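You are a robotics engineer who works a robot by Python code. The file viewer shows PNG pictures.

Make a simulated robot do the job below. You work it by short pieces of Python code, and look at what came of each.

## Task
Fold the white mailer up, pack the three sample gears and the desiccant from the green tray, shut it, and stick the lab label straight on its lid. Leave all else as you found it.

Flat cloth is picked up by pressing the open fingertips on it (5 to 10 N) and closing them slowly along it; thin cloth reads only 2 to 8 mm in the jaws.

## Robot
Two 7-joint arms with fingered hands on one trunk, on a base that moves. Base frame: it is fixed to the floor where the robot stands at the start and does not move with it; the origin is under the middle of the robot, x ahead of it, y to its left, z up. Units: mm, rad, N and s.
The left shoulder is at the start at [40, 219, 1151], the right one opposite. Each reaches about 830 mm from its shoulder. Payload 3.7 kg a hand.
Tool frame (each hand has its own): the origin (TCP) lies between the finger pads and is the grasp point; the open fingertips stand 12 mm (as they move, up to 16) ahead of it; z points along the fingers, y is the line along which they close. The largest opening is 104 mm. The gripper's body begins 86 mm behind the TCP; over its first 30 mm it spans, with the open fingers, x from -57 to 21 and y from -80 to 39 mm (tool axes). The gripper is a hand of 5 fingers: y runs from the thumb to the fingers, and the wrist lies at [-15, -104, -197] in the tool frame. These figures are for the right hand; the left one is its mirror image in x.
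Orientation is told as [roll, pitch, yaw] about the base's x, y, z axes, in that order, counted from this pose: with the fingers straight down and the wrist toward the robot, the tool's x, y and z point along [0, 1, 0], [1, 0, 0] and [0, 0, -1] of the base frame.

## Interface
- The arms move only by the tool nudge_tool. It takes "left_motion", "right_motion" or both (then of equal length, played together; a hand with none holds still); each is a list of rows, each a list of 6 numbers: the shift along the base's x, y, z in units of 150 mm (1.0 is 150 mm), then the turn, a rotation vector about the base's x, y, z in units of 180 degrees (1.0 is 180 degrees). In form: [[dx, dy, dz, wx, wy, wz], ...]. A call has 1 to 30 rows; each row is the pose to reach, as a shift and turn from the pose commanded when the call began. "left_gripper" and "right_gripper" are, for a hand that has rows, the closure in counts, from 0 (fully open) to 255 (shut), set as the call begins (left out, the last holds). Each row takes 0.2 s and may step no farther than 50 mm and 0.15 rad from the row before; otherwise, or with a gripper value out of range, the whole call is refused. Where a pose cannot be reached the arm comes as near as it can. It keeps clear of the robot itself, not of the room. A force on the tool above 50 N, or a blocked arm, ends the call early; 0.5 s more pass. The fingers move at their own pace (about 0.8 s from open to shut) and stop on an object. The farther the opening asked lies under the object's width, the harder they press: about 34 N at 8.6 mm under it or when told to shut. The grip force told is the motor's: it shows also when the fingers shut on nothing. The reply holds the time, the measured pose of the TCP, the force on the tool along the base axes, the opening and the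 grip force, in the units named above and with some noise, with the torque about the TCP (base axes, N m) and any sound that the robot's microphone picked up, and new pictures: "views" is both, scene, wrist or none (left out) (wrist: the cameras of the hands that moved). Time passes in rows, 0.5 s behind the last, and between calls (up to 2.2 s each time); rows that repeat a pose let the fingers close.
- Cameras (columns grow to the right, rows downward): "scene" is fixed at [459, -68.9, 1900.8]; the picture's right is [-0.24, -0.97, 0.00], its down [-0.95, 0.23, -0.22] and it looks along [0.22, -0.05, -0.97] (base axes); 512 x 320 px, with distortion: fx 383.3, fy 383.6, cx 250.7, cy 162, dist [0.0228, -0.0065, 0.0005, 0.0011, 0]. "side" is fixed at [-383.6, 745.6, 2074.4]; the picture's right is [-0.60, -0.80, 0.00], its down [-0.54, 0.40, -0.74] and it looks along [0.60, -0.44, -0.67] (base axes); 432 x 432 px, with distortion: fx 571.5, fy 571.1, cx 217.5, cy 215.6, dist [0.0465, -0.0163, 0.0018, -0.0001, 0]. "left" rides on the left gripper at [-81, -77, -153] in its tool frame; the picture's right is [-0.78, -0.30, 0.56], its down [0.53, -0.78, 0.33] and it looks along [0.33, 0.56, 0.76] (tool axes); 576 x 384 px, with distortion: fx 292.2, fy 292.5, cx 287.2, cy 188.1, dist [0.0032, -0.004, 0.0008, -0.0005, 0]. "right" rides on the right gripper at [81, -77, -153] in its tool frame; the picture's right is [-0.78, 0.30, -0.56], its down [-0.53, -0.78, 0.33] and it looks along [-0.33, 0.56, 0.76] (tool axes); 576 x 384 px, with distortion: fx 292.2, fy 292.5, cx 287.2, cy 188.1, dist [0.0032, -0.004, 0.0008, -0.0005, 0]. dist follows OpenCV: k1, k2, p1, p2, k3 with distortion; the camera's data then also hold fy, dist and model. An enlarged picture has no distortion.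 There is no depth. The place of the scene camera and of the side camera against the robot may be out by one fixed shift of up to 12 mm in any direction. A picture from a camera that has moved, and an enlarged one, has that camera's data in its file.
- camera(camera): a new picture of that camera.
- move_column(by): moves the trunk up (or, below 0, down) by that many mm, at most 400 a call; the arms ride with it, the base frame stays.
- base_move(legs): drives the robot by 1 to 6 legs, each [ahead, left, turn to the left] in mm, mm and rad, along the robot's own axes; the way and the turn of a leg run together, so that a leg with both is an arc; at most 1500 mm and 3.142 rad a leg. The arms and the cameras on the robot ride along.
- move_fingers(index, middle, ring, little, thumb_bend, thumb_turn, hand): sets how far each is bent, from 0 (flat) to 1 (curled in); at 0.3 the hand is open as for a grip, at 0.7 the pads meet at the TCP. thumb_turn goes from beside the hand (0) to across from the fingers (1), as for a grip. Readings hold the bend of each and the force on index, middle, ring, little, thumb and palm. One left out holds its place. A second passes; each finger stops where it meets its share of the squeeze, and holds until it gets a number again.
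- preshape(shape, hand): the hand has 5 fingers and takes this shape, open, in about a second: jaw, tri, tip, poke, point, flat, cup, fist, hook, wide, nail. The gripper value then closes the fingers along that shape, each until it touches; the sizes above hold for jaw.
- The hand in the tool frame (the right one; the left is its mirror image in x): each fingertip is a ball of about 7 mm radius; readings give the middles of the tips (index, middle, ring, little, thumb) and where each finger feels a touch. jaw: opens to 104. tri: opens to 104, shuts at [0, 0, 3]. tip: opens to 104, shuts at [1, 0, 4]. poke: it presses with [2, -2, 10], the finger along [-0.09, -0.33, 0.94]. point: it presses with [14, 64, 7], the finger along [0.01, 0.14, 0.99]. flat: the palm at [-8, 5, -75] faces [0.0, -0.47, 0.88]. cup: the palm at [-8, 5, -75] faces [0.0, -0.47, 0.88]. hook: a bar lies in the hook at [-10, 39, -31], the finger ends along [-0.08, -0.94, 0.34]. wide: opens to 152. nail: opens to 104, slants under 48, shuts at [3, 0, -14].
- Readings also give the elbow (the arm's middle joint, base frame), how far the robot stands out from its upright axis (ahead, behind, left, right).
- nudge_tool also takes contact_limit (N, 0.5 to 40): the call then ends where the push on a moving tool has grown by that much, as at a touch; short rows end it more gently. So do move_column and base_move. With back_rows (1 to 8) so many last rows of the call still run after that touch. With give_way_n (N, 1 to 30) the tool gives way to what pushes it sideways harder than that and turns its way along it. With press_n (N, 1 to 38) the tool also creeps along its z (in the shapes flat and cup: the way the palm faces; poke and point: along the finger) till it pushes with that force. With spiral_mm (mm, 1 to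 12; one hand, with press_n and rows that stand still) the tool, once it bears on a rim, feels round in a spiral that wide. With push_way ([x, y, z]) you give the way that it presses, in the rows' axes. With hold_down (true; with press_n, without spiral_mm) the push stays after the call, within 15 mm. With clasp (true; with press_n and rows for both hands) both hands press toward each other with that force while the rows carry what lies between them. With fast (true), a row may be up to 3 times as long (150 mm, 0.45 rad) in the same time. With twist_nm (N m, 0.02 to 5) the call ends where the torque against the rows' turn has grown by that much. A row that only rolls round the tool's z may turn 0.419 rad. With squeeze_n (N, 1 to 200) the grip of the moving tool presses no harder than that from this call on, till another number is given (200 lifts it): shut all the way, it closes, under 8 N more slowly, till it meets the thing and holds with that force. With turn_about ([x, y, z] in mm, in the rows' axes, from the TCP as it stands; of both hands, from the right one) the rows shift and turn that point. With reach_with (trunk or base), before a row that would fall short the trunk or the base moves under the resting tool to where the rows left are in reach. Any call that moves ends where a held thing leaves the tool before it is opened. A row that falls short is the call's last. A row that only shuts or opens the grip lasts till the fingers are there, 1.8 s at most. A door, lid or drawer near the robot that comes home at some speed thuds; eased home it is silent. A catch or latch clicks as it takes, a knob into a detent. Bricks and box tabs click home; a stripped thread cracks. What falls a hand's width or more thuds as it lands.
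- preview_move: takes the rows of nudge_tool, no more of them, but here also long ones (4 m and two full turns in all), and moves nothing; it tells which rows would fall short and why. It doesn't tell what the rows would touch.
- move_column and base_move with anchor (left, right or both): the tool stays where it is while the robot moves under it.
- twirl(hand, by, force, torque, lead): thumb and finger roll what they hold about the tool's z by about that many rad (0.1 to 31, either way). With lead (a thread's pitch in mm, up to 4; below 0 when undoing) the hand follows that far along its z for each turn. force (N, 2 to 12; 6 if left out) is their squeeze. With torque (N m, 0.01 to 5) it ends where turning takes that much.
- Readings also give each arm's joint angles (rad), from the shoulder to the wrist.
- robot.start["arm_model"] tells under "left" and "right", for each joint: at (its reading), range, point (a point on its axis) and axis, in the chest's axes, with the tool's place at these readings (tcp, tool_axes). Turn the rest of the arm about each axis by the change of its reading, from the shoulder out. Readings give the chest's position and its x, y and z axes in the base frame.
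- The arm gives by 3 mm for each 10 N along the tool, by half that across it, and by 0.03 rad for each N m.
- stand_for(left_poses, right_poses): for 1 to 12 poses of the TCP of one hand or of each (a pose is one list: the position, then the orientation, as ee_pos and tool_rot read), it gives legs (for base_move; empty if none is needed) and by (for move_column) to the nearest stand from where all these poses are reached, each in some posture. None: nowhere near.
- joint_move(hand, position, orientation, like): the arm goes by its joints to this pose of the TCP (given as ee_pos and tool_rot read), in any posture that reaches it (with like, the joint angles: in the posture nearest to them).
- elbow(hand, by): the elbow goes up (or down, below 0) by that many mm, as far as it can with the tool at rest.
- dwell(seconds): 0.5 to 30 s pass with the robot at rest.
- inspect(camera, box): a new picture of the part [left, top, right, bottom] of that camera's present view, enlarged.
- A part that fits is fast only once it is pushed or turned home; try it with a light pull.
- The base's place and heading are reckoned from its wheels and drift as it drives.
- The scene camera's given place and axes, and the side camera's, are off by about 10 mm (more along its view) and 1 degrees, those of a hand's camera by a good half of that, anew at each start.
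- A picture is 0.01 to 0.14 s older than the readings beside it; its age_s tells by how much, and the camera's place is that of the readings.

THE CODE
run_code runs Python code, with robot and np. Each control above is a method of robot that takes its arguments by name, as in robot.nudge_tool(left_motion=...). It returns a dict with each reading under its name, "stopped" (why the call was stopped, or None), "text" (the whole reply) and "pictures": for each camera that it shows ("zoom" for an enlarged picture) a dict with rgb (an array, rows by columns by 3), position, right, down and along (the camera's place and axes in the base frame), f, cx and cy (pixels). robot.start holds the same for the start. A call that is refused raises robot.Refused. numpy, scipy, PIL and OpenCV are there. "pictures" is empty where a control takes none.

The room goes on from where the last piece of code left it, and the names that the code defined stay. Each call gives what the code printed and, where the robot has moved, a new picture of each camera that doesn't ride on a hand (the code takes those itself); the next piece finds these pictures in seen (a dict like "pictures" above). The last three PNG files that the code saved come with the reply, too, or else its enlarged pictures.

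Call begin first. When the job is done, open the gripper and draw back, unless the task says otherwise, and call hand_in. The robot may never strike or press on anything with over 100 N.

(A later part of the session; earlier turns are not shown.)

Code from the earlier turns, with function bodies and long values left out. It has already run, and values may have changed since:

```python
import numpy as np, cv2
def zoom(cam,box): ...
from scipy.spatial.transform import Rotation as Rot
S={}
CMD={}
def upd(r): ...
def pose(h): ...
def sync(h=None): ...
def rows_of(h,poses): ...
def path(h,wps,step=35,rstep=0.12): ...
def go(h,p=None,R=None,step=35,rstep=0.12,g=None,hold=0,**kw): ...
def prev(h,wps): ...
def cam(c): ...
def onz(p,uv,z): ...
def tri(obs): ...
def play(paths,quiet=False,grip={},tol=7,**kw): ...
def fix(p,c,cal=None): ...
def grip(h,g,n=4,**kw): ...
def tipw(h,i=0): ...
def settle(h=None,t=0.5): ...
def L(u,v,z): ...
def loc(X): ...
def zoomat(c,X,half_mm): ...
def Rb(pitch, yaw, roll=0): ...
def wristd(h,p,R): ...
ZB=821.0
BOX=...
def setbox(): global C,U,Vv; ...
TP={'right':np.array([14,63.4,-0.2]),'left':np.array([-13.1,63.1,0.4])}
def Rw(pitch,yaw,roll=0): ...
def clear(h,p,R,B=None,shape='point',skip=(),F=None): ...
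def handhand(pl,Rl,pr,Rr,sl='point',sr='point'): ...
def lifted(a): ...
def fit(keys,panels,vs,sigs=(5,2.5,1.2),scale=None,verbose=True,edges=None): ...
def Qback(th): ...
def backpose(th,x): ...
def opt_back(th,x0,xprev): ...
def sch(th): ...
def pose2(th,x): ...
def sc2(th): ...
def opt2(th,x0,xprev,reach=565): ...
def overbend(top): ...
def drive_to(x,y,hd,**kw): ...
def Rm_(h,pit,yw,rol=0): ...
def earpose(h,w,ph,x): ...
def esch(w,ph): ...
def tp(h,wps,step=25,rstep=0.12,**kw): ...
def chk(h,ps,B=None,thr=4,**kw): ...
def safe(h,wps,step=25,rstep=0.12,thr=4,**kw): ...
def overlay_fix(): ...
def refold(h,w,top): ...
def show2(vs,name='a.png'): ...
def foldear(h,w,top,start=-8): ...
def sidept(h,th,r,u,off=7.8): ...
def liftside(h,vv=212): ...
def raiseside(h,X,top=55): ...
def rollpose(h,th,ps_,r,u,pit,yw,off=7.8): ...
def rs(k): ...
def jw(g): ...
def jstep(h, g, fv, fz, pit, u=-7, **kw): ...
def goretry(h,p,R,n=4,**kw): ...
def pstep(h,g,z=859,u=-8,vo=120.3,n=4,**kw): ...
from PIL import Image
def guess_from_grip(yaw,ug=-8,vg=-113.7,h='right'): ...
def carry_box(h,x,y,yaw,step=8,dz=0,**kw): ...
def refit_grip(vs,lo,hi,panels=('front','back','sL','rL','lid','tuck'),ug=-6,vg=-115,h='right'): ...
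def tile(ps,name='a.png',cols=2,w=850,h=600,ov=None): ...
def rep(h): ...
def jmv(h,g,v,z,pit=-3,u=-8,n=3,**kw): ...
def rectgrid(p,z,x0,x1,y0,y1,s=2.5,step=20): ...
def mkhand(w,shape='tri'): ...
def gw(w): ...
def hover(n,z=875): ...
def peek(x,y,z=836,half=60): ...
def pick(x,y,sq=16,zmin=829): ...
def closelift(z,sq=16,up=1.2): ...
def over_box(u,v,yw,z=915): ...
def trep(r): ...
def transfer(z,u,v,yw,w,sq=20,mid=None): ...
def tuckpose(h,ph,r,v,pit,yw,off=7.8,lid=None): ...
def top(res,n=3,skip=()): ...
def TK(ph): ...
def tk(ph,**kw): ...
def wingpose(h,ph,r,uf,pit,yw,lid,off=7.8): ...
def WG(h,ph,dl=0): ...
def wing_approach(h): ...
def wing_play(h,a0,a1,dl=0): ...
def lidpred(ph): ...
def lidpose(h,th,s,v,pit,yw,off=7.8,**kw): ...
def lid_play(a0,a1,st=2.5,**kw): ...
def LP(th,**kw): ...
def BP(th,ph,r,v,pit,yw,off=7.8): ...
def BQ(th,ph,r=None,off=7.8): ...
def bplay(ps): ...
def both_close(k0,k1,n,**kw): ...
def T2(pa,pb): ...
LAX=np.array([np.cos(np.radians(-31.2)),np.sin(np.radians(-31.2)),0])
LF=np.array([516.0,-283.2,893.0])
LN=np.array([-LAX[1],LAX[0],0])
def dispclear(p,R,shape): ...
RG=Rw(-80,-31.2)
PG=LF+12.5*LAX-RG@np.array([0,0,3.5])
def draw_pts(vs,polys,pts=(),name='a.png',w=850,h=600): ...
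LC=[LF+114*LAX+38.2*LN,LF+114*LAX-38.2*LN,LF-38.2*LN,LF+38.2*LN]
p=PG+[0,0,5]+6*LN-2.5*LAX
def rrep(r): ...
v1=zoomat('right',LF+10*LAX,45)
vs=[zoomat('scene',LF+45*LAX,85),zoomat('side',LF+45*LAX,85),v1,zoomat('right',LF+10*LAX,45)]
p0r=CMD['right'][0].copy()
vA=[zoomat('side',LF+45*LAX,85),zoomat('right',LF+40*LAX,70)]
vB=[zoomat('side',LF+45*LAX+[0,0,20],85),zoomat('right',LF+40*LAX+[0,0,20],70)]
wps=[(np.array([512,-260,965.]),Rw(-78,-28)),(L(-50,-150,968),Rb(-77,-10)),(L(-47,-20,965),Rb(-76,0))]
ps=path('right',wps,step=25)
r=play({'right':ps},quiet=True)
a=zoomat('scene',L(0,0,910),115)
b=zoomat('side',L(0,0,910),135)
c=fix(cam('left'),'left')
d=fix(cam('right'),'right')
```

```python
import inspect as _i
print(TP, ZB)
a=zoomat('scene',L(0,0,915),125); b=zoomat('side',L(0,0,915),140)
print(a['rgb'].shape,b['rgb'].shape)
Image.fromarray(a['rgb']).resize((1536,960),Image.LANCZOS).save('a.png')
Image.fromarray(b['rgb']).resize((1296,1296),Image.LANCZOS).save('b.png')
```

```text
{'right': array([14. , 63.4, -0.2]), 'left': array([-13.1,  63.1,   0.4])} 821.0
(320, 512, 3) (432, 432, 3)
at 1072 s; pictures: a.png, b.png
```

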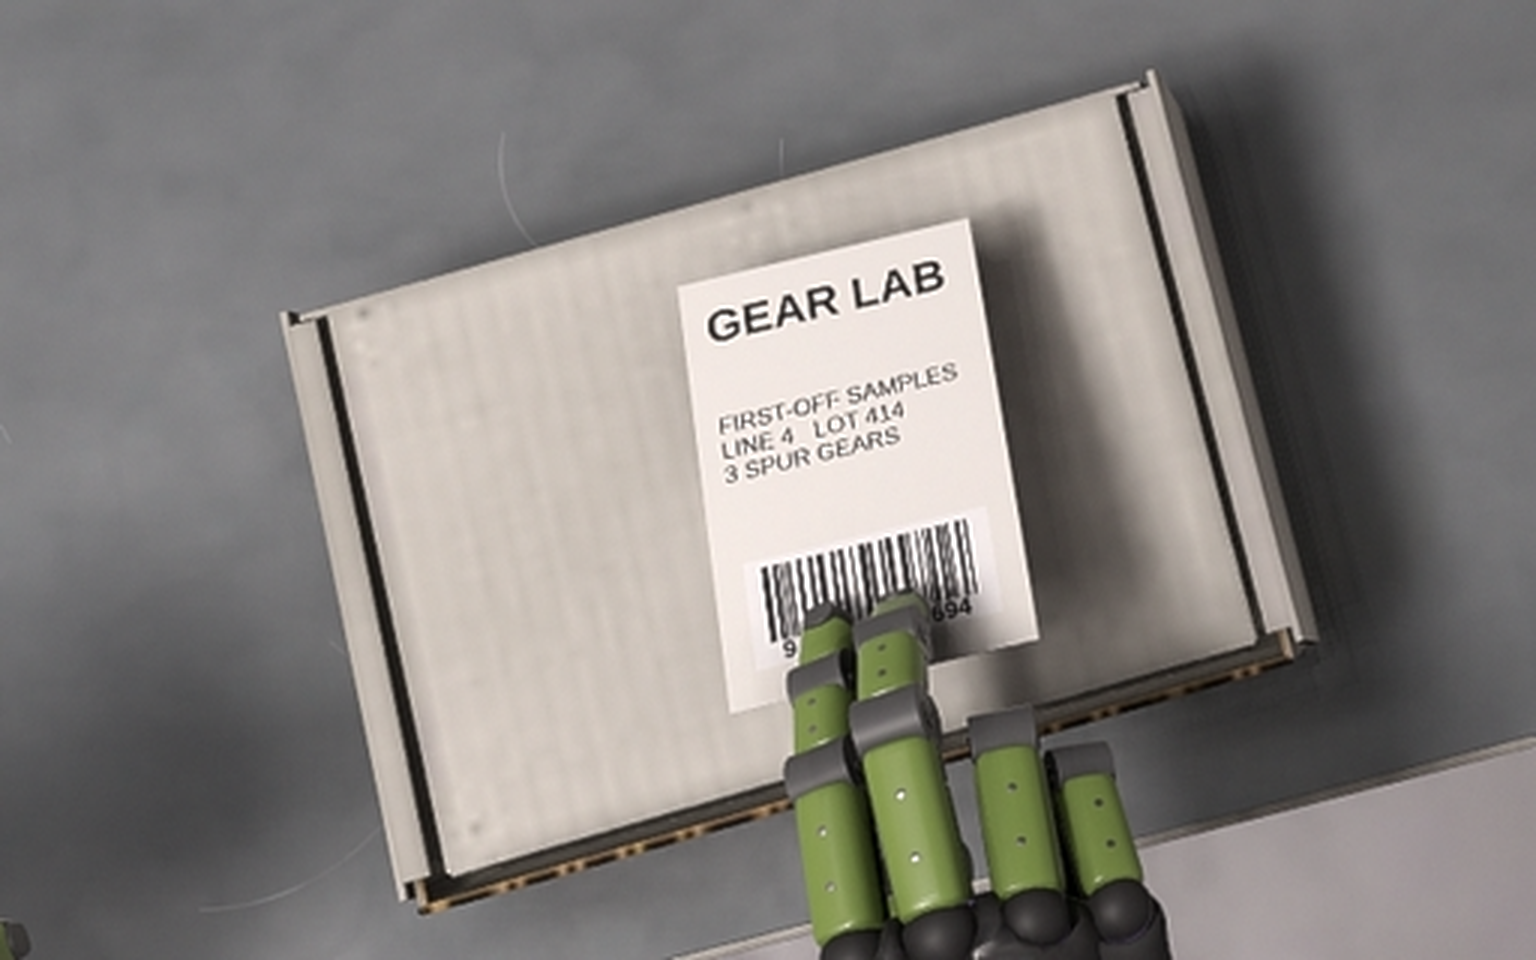

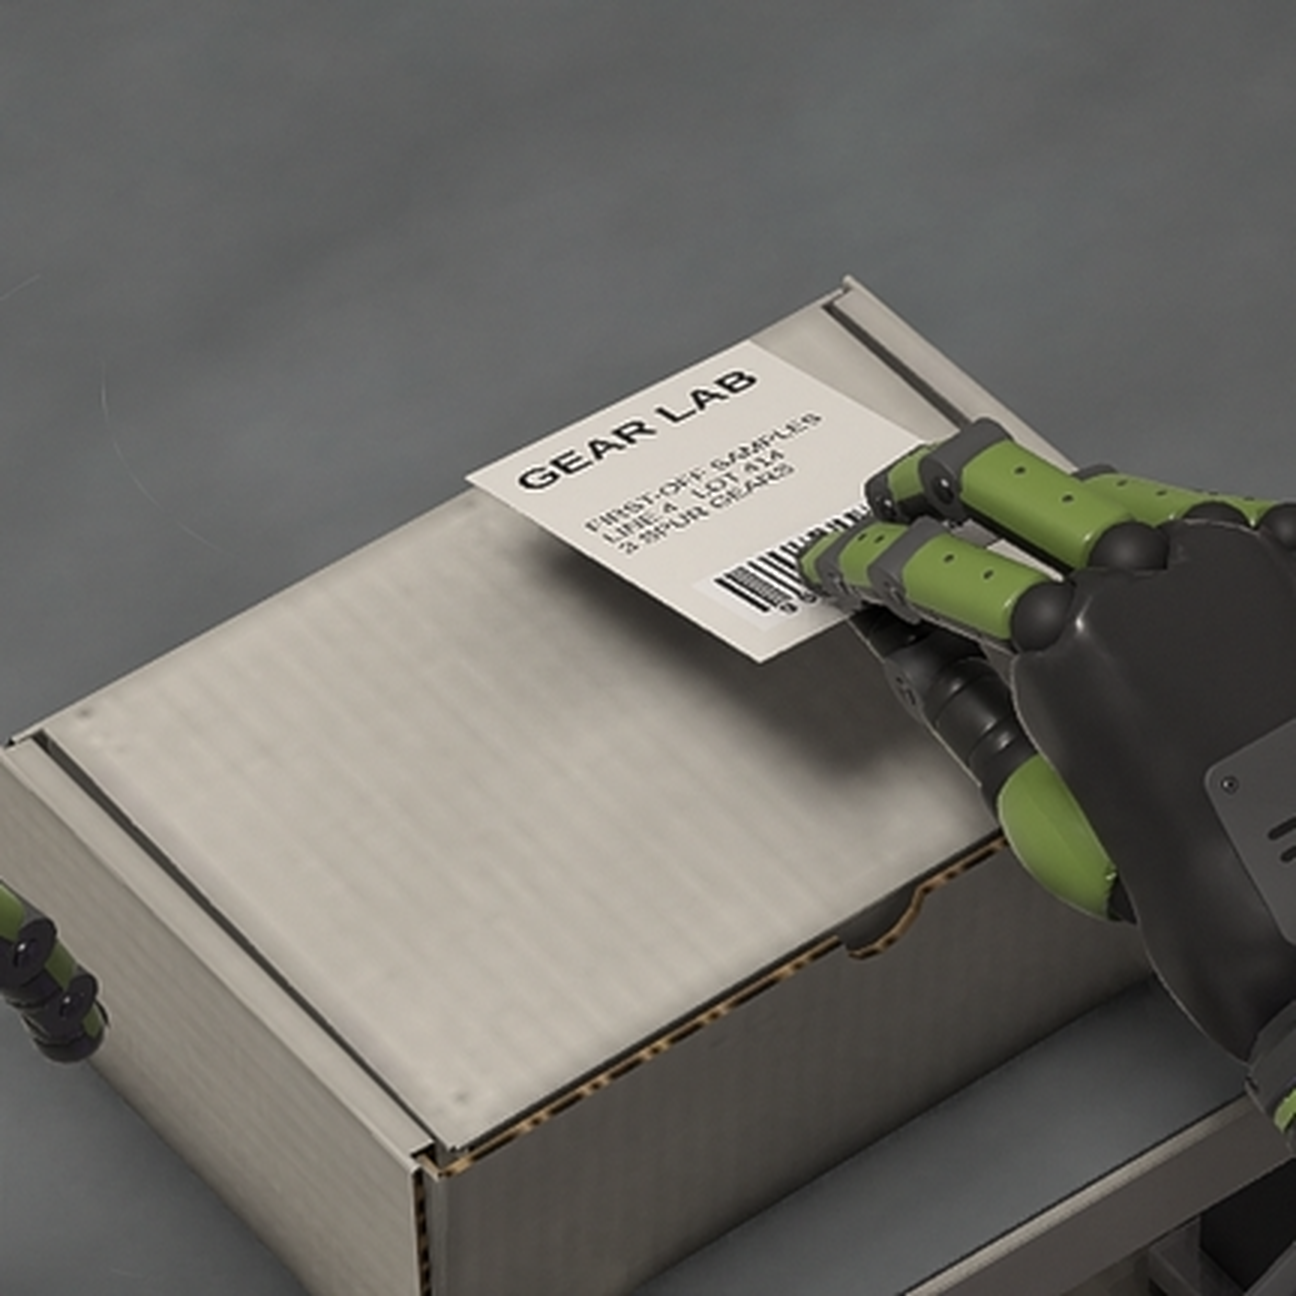

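```python
def T3(pa,pb,k=3):
    X,e=tri([(a,np.array([pa],float)/k-0.5+0.5/k),(b,np.array([pb],float)/k-0.5+0.5/k)]); return X,e[0]
for n,pa,pb in [('TL',(678,287),(466,477)),('TR',(968,219),(752,340)),('BL',(729,713),(759,663)),('lidBL',(328,316),(47,735)),('lidBR',(1116,96),(822,305)),('lidFL',(447,876),(452,1150))]:
    X,e=T3(pa,pb); print(n,loc(X).round(1),round(e,2))
for n,pa,z in [('BL',(328,316),899),('BR',(1116,96),899),('FR',(1254,640),896),('FL',(447,876),896)]:
    print(n,loc(onz(a,np.array([pa],float)/3-1/3,z)[0]).round(1))
s_=cam('scene'); d_=cam('side')
tile([s_,d_],'a.png',w=1000,h=800)
```

```text
TL [ 53.8   9.4 932.7] 0.02
TR [ 50.5 -66.7 932. ] 0.43
BL [-55.5  13.4 964.3] 0.18
lidBL [ 76.8 107.5 896.8] 0.61
lidBR [  77.9 -108.6  898.7] 0.05
lidFL [-72.1 107.2 894. ] 0.09
BL [ 76.9 107.3 899. ]
BR [  77.8 -108.6  899. ]
FR [ -70.8 -108.3  896. ]
FL [-72.1 106.7 896. ]
at 1072 s; pictures: a.png
```

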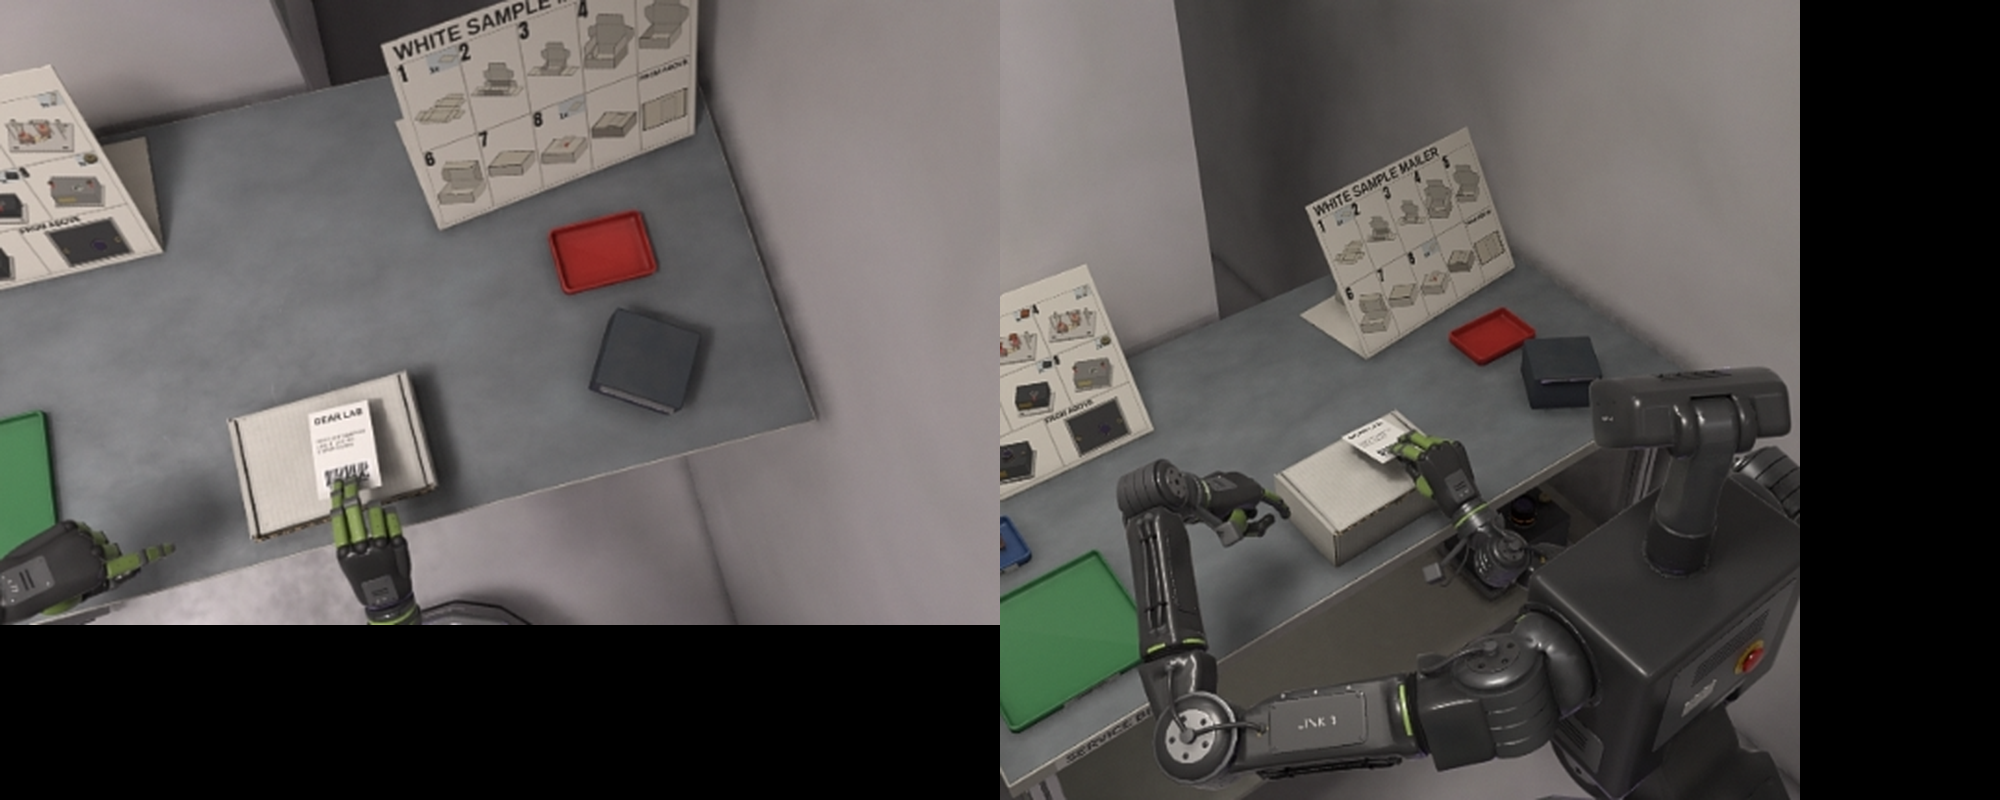

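```python
c1=zoom('scene',[295,15,375,75]); c2=zoom('scene',[262,42,340,100])
tile([c1,c2],'a.png',w=1000,h=700)
```

```text
at 1072 s; pictures: a.png
```

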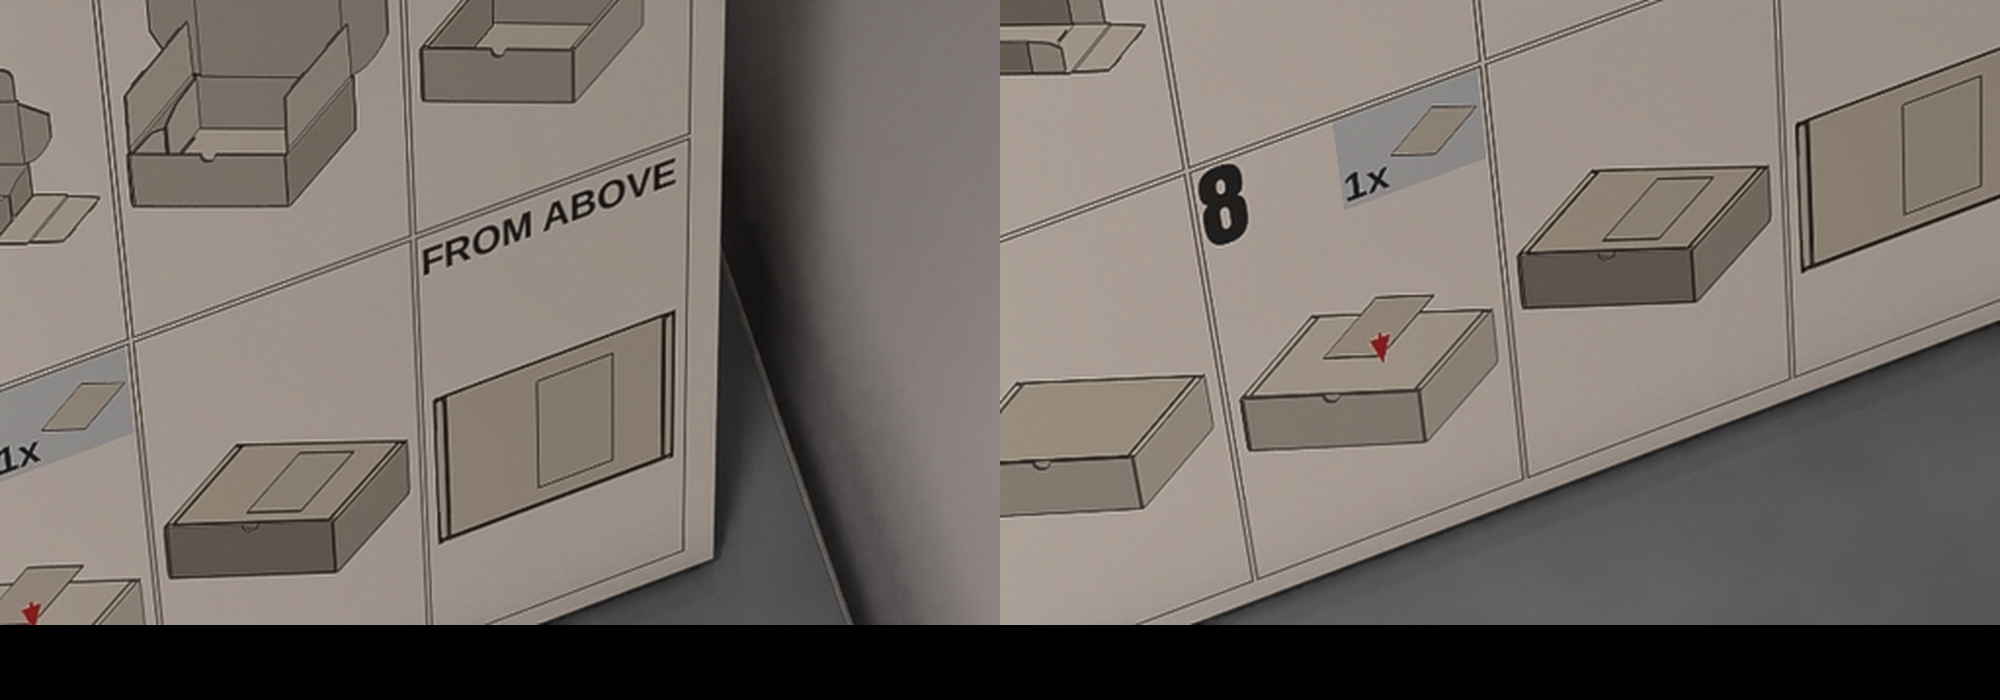

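```python
print(CMD['right'][0],loc(CMD['right'][0]), loc(pose('right')[0]))
```

```text
[513.3  87.1 964.4] [-48.3  -21.81 964.4 ] [-48.3  -21.81 964.4 ]
at 1072 s; pictures: none, as the robot has not moved
```

```python
def labframe(TL,TR,BL):
    ex=TL-BL; ey=TL-TR; ez=np.cross(ex,ey); M=np.c_[ex/np.linalg.norm(ex),ey/np.linalg.norm(ey),ez/np.linalg.norm(ez)]
    u_,s_,vt=np.linalg.svd(M); return (TL+TR)/2,u_@vt
TLc,_=T3((678,287),(466,477)); TRc,_=T3((968,219),(752,340)); BLc,_=T3((729,713),(759,663))
E0,RL0=labframe(TLc,TRc,BLc); P0,RH0=pose('right')
def RLt(tilt,yaw=0.2,roll=0): return Rot.from_euler('z',np.radians(BOX['yaw']+yaw)).as_matrix()@Rot.from_euler('y',np.radians(tilt)).as_matrix()@Rot.from_euler('x',np.radians(roll)).as_matrix()
def handfor(E,RL):
    D=RL@RL0.T; return E+D@(P0-E0), D@RH0
for t in (12,14,16,18):
    p,R=handfor(L(58.5,-20.5,898),RLt(t)); 
    print(t,loc(p).round(1),top(clear('right',p-[0,0,4],R,shape=mkhand(0)),4))
p,R=handfor(L(58.5,-20.5,898),RLt(15)); prev('right',[(p,R),(p-30*U,R),(p-60*U+[0,0,20],R)]);
```

```text
12 [-44.2 -17.9 922.8] [(-4, 'th2', 'front'), (-3, 'th2', 'lid'), (-2, 'th2', 'tuck'), (0, 'th3', 'lid')]
14 [-43.3 -17.9 926.3] [(0, 'th2', 'front'), (2, 'th2', 'lid'), (3, 'th2', 'tuck'), (4, 'th3', 'lid')]
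16 [-42.2 -17.9 929.9] [(5, 'th2', 'front'), (6, 'th2', 'lid'), (7, 'th2', 'tuck'), (9, 'th3', 'lid')]
18 [-41.  -17.8 933.4] [(9, 'th2', 'front'), (11, 'th2', 'lid'), (12, 'th2', 'tuck'), (13, 'th3', 'lid')]
every row is in reach
right fingertips at the last pose, as now bent (base frame): [[465.0, 99.0, 953.0], [465.0, 81.0, 952.0], [399.0, 59.0, 960.0], [394.0, 47.0, 960.0], [461.0, 89.0, 942.0]]
at 1072 s; pictures: scene, side
```

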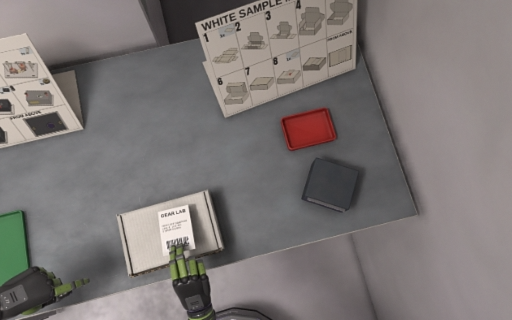

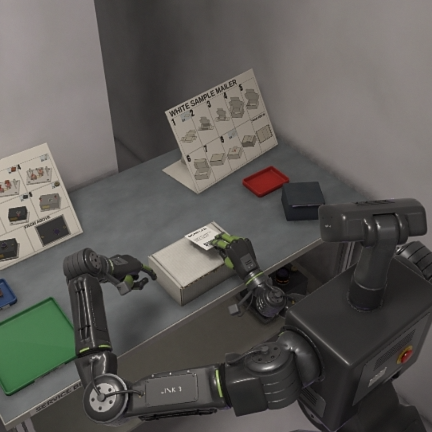

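```python
p,R=handfor(L(58.5,-20.5,898+10),RLt(17))
go('right',p+[0,0,20],R,step=6,rstep=0.02,quiet=True)
go('right',p,R,step=4,contact_limit=3,quiet=True); upd(robot.dwell(seconds=0.5)); rep('right'); print(S['stopped'],loc(p))
def look():
    global a,b
    a=zoomat('scene',L(3,-15,905),100); b=zoomat('side',L(3,-15,905),100)
    Image.fromarray(a['rgb']).resize((1536,960),Image.LANCZOS).save('a.png')
    Image.fromarray(b['rgb']).resize((1296,1296),Image.LANCZOS).save('b.png')
look()
```

```text
w 0.1 gf 8.1 F [-1.3, 0.6, 0.4] ff [3.0, 2.6, 0.1, 0.0, 5.8, 0.1] idx [-34.6  -7.6 946.3] th [-39.1 -16.4 935.3] tcp [-39.6 -15.6 942.3]
None [-41.64 -17.85 941.61]
at 1075 s; pictures: scene, side, a.png, b.png
```

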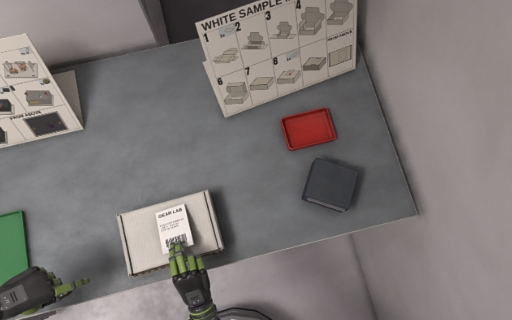

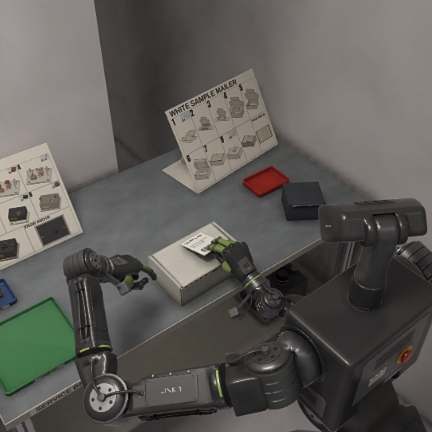

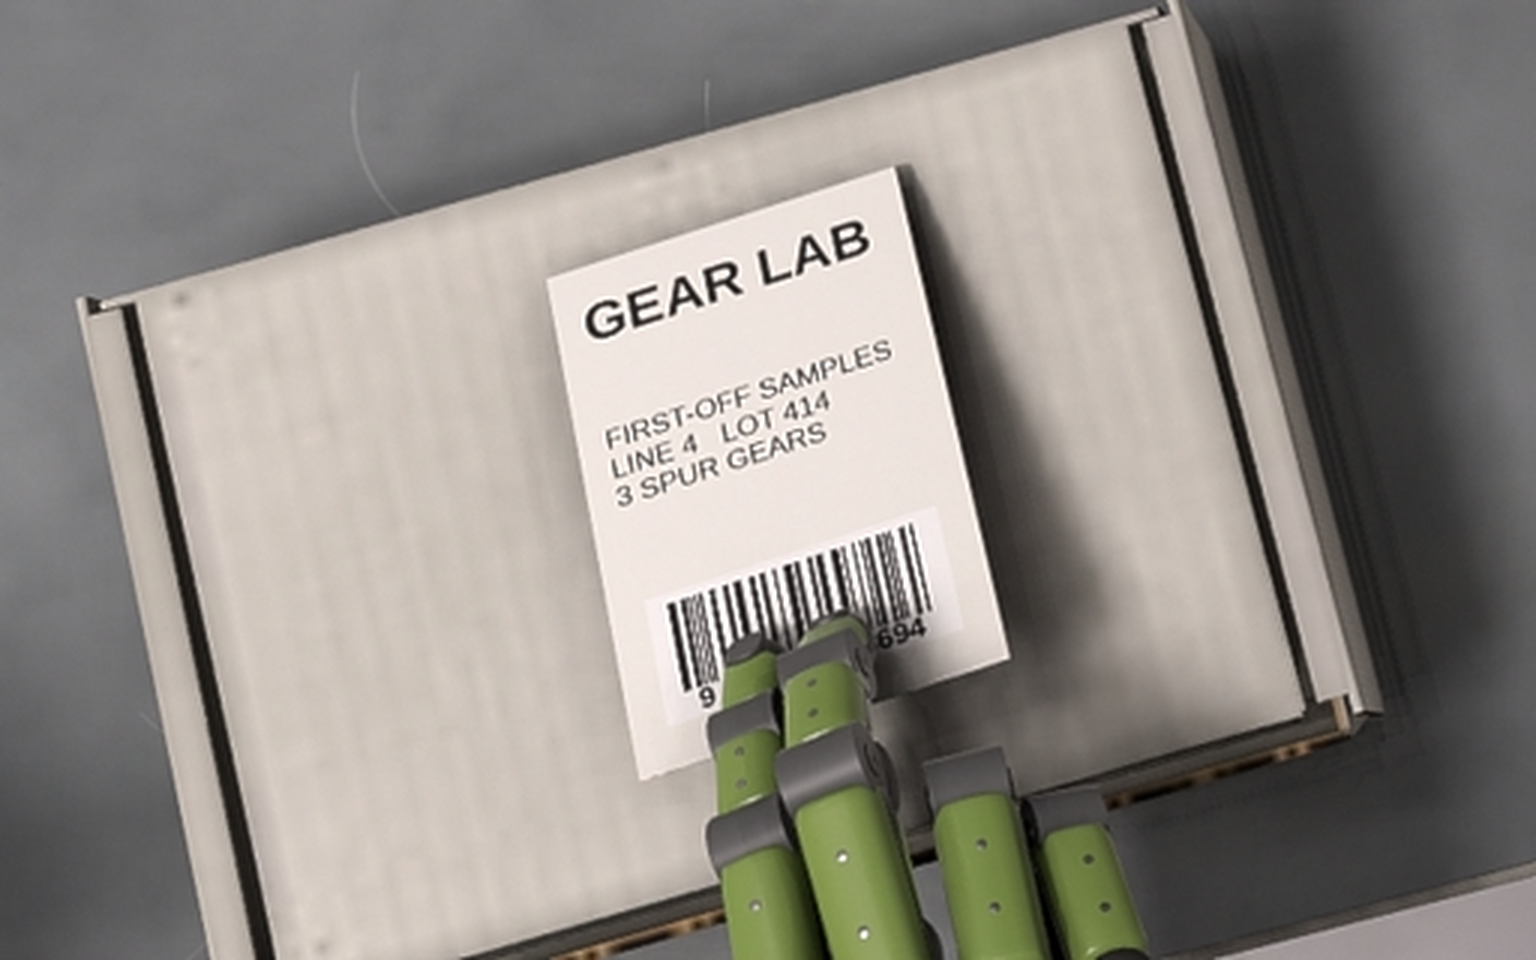

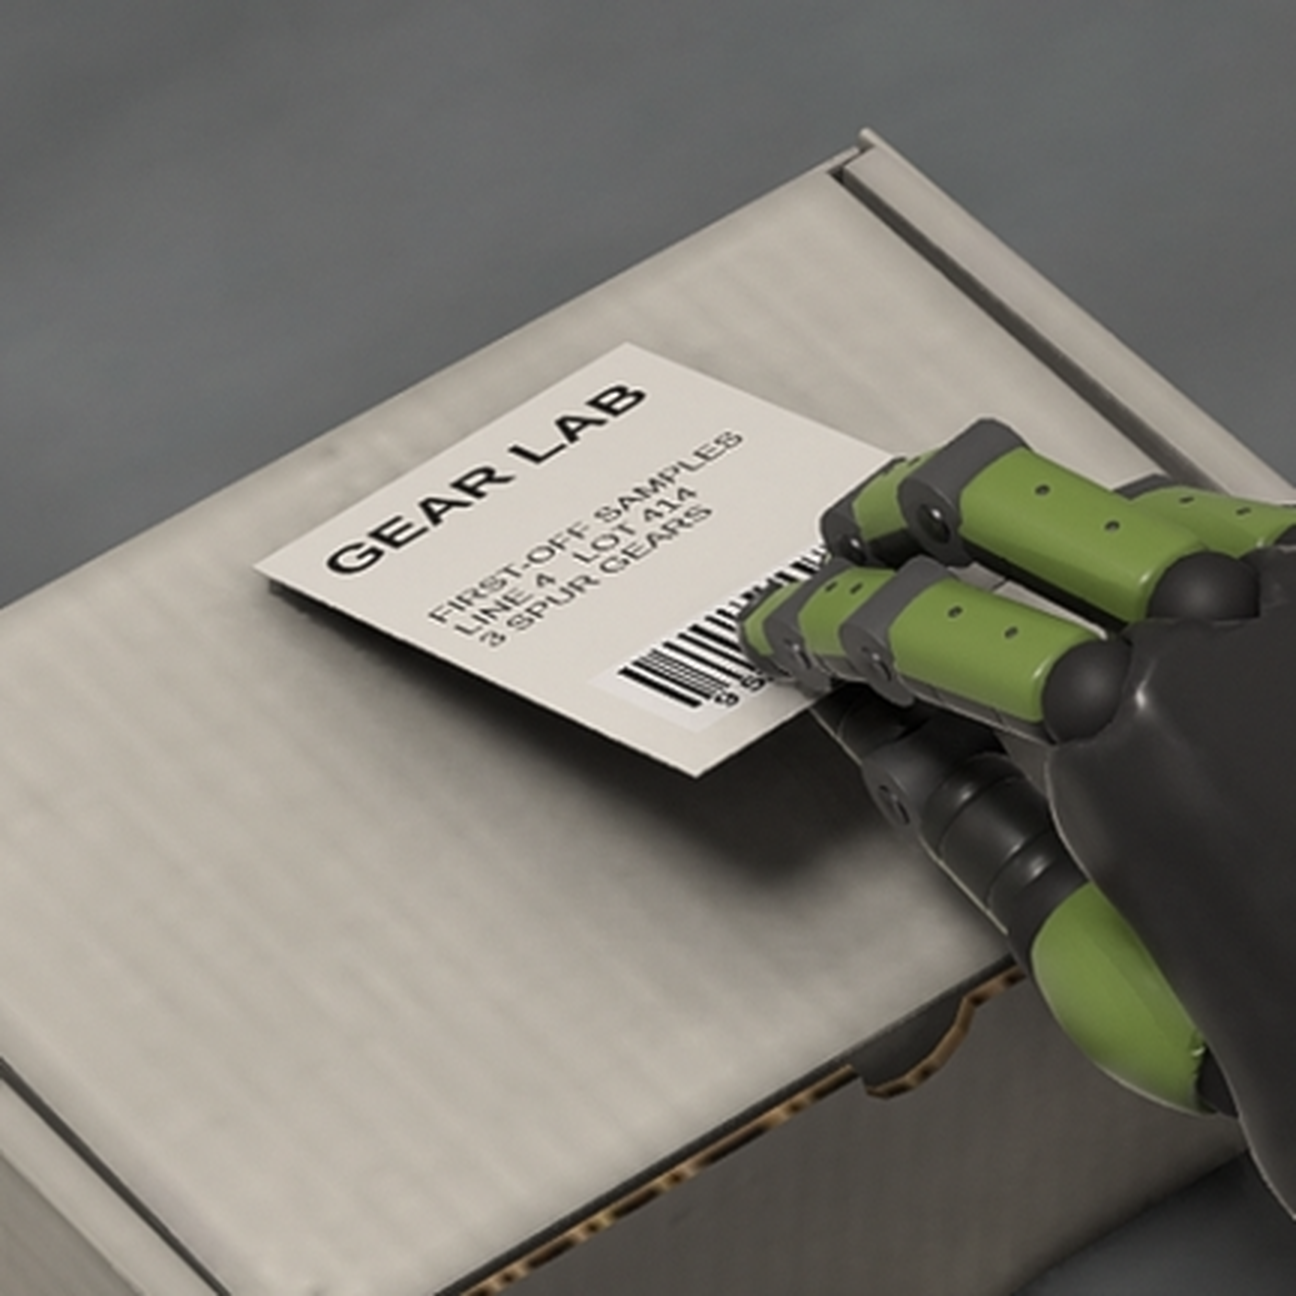

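```python
def meas(sc,sd):
    Xs=[T3(x,y) for x,y in zip(sc,sd)]
    for n,(X,e) in zip(('TL','TR','BL'),Xs): print(n,loc(X).round(1),round(e,2))
    E,RL=labframe(*[x[0] for x in Xs]); y,pt,ro=Rot.from_matrix(RL).as_euler('ZYX',degrees=True)
    print('edge',loc(E).round(1),'yaw',round(y-BOX['yaw'],2),'tilt',round(pt,1),'roll',round(ro,1)); return E,RL
E0,RL0=meas([(547,280),(894,166),(639,779)],[(254,571),(628,343),(696,777)])
print(loc(T3((133,304),(0,0))[0]) if 0 else '', loc(T3((1128,27),(829,172))[0]))
print(loc(pose('right')[0]),loc(CMD['right'][0]),np.degrees(Rot.from_matrix(pose('right')[1]@CMD['right'][1].T).as_rotvec()))
```

```text
TL [ 57.3  21.7 903.7] 0.19
TR [ 60.9 -54.3 904.8] 0.16
BL [-49.9  17.5 941.7] 0.23
edge [ 59.1 -16.3 904.2] yaw 2.32 tilt 19.5 roll -0.9
 [  77.76 -108.52  898.31]
[-39.62 -15.59 942.3 ] [-41.64 -17.85 941.61] [ 0.15  0.33 -0.18]
at 1075 s; pictures: none, as the robot has not moved
```

```python
P0,RH0=CMD['right']
p,R=handfor(L(58.5,-20,903),RLt(19,yaw=0.4,roll=-0.4))
print(loc(p))
go('right',p,R,step=2,rstep=0.01,quiet=True); upd(robot.dwell(seconds=0.5)); rep('right')
print(loc(pose('right')[0]),loc(CMD['right'][0]),np.degrees(Rot.from_matrix(pose('right')[1]@CMD['right'][1].T).as_rotvec()))
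look()
```

```text
[-42.59 -18.2  939.54]
w 0.1 gf 8.1 F [-1.0, 0.4, 0.5] ff [3.0, 3.0, 0.0, 0.0, 6.1, 0.0] idx [-35.1 -10.4 944.7] th [-39.8 -19.  933.6] tcp [-40.3 -18.3 940.6]
[-40.33 -18.26 940.6 ] [-42.59 -18.2  939.54] [0.24 0.2  0.24]
at 1076 s; pictures: scene, side, a.png, b.png
```

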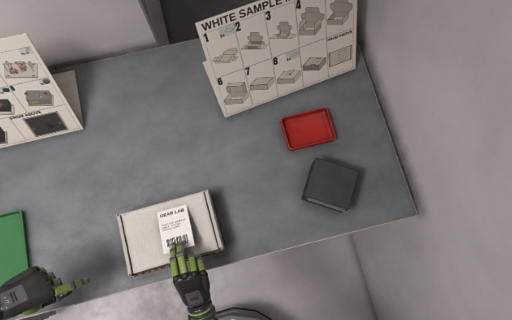

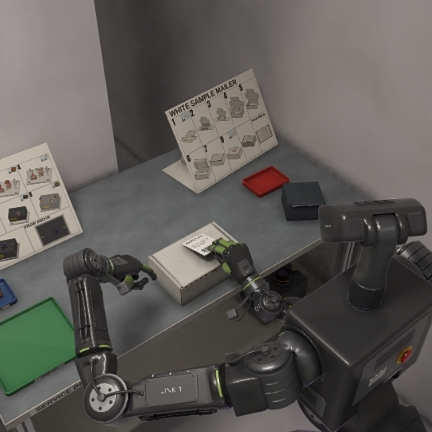

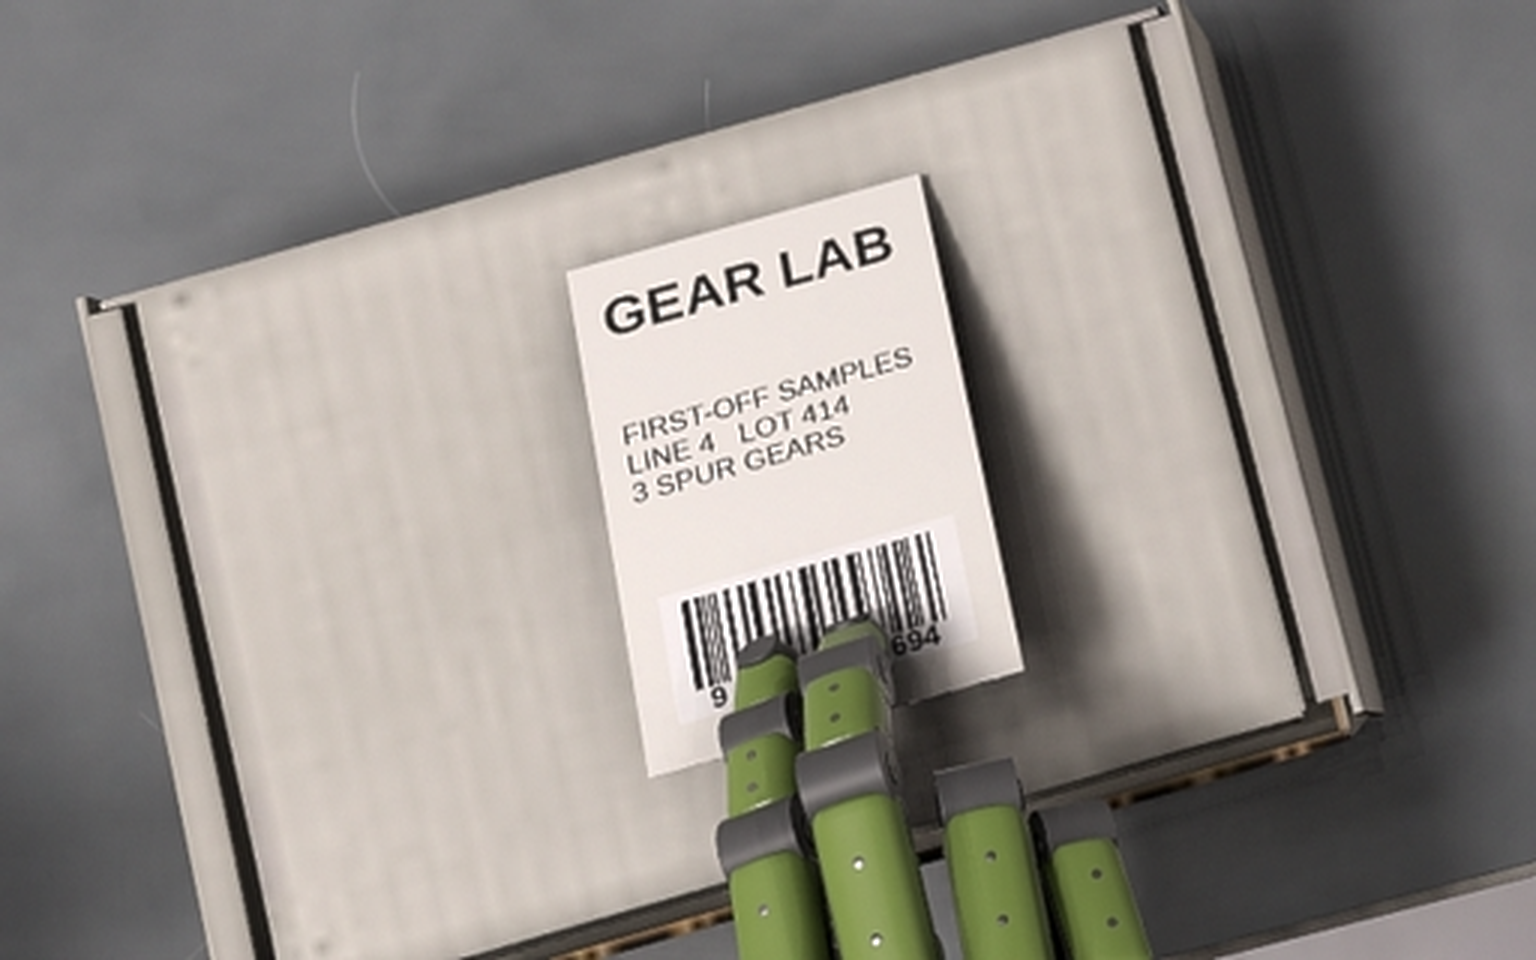

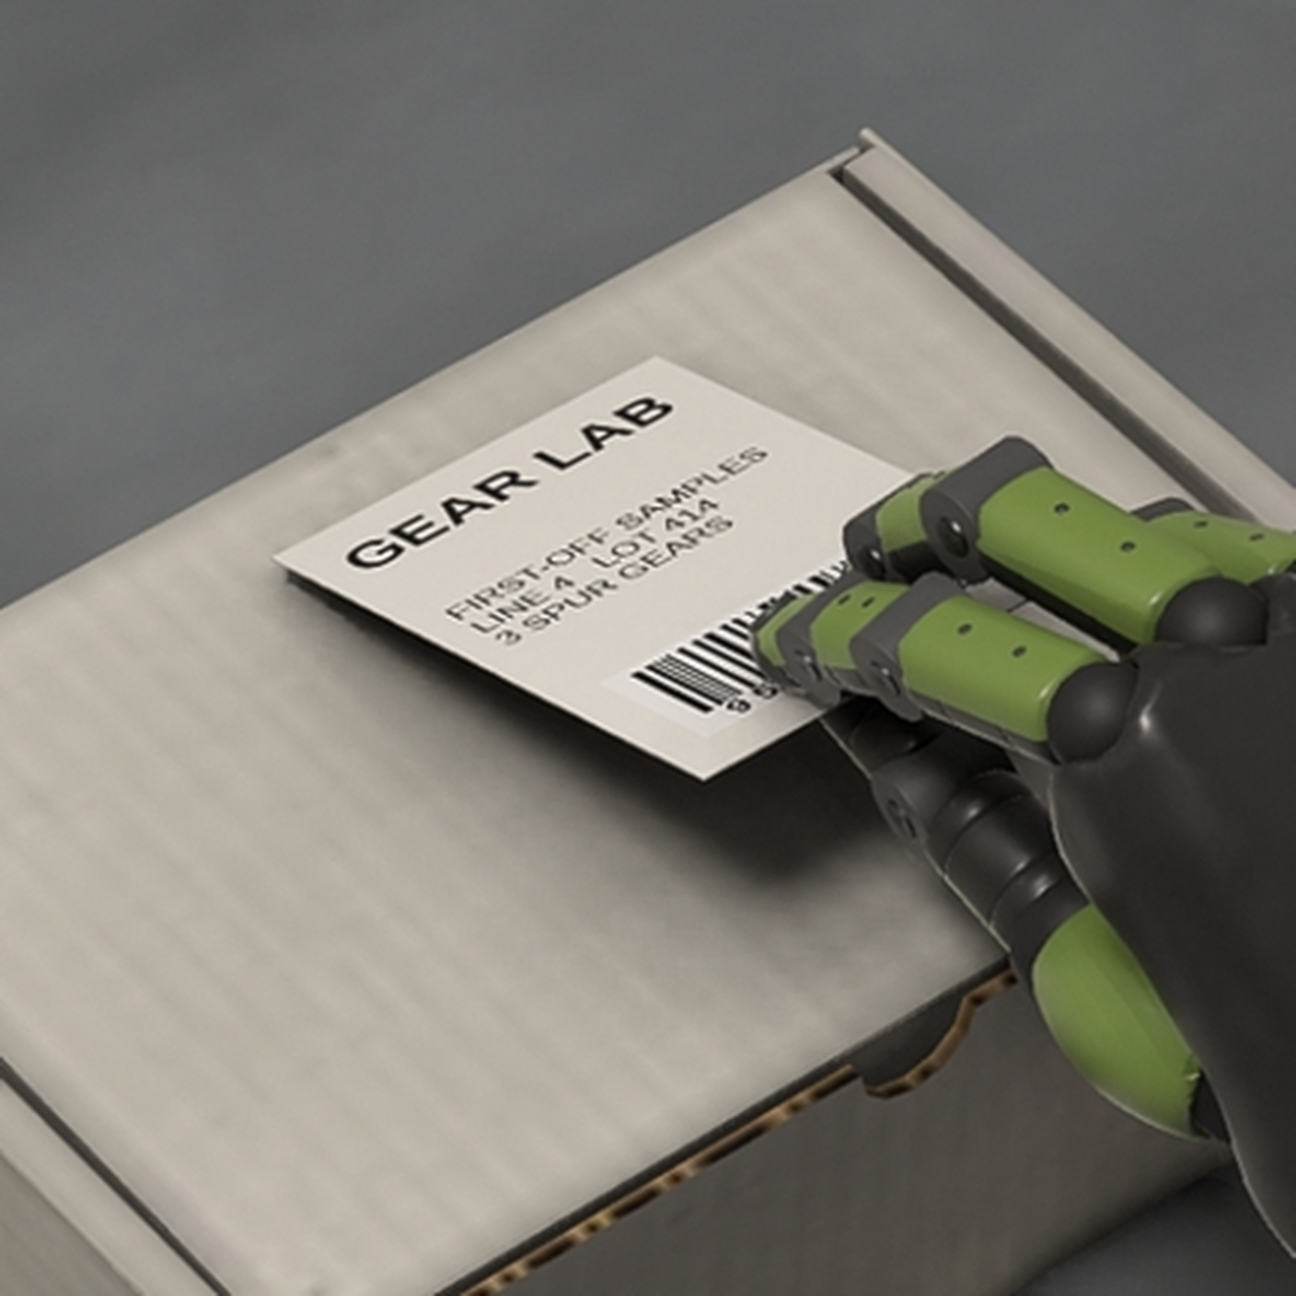

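```python
E0,RL0=meas([(566,271),(919,174),(648,776)],[(273,558),(656,356),(705,780)])
h='left'; print(loc(tipw(h)))
for pit,yw in ((0,-75),(-10,-75),(-15,-60),(-20,-80),(-25,-60)):
    R=Rm_(h,pit,yw); X=L(50,-20,908); p=X-R@TP[h]
    print(pit,yw,top(clear(h,p,R),3),handhand(p,R,*pose('right'),sr=mkhand(0)))
    prev(h,[(L(20,100,970)-R@TP[h],R),(p+[0,0,40],R),(p,R)])
```

```text
TL [ 58.2  17.5 903.3] 0.22
TR [ 58.6 -58.4 901.1] 0.08
BL [-49.8  15.9 940. ] 0.35
edge [ 58.4 -20.4 902.2] yaw 0.87 tilt 18.8 roll 1.7
[-62.34 191.05 980.42]
0 -75 [(2, 'idx3', 'lid'), (14, 'idx2', 'lid'), (22, 'idx3', 'back')] (61, 'th3', 'idx3')
every row is in reach
left fingertips at the last pose, as now bent (base frame): [[610.0, 95.0, 907.0], [612.0, 168.0, 965.0], [625.0, 175.0, 969.0], [637.0, 179.0, 974.0], [596.0, 124.0, 934.0]]
-10 -75 [(2, 'idx3', 'lid'), (13, 'idx2', 'lid'), (20, 'th2', 'lid')] (62, 'th3', 'idx3')
every row is in reach
left fingertips at the last pose, as now bent (base frame): [[610.0, 95.0, 907.0], [609.0, 176.0, 952.0], [623.0, 184.0, 955.0], [634.0, 189.0, 960.0], [595.0, 128.0, 928.0]]
-15 -60 [(2, 'idx3', 'lid'), (13, 'idx2', 'lid'), (15, 'th2', 'lid')] (53, 'th3', 'idx3')
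every row is in reach
left fingertips at the last pose, as now bent (base frame): [[610.0, 94.0, 907.0], [586.0, 176.0, 945.0], [597.0, 188.0, 948.0], [606.0, 195.0, 953.0], [586.0, 124.0, 924.0]]
-20 -80 [(2, 'idx3', 'lid'), (10, 'th2', 'lid'), (11, 'th3', 'lid')] (66, 'idx1', 'idx3')
every row is in reach
left fingertips at the last pose, as now bent (base frame): [[610.0, 95.0, 906.0], [615.0, 183.0, 937.0], [629.0, 190.0, 940.0], [640.0, 194.0, 945.0], [598.0, 133.0, 921.0]]
-25 -60 [(2, 'idx3', 'lid'), (5, 'th2', 'lid'), (5, 'mid2', 'lid')] (53, 'idx1', 'idx3')
every row is in reach
left fingertips at the last pose, as now bent (base frame): [[610.0, 94.0, 906.0], [583.0, 181.0, 930.0], [594.0, 193.0, 932.0], [603.0, 201.0, 937.0], [585.0, 126.0, 917.0]]
at 1076 s; pictures: scene, side
```

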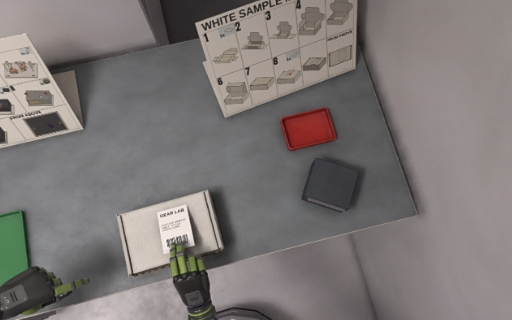

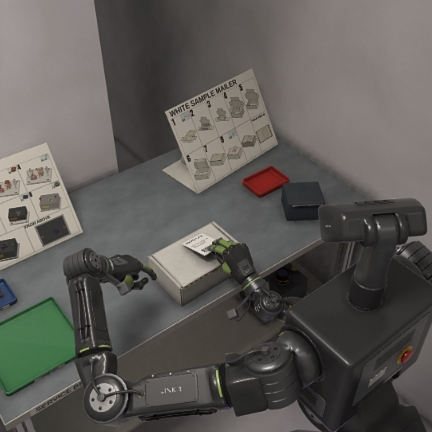

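```python
h='left'; sync(h); RP=Rm_(h,-5,-75)
tp(h,[(L(20,100,975),RP),(L(50,-20,950),RP)],step=18)
tp(h,[(L(50,-20,928),RP)],step=6); upd(robot.dwell(seconds=0.5))
print(loc(tipw(h))); rep('right'); look()
```

```text
[ 48.61 -20.68 928.88]
w 0.1 gf 8.2 F [0.1, -0.4, 0.0] ff [2.8, 3.3, 0.1, 0.0, 6.1, 0.1] idx [-36.2  -9.8 942.3] th [-40.4 -18.5 932.3] tcp [-41.  -17.7 939.3]
at 1081 s; pictures: scene, side, a.png, b.png
```

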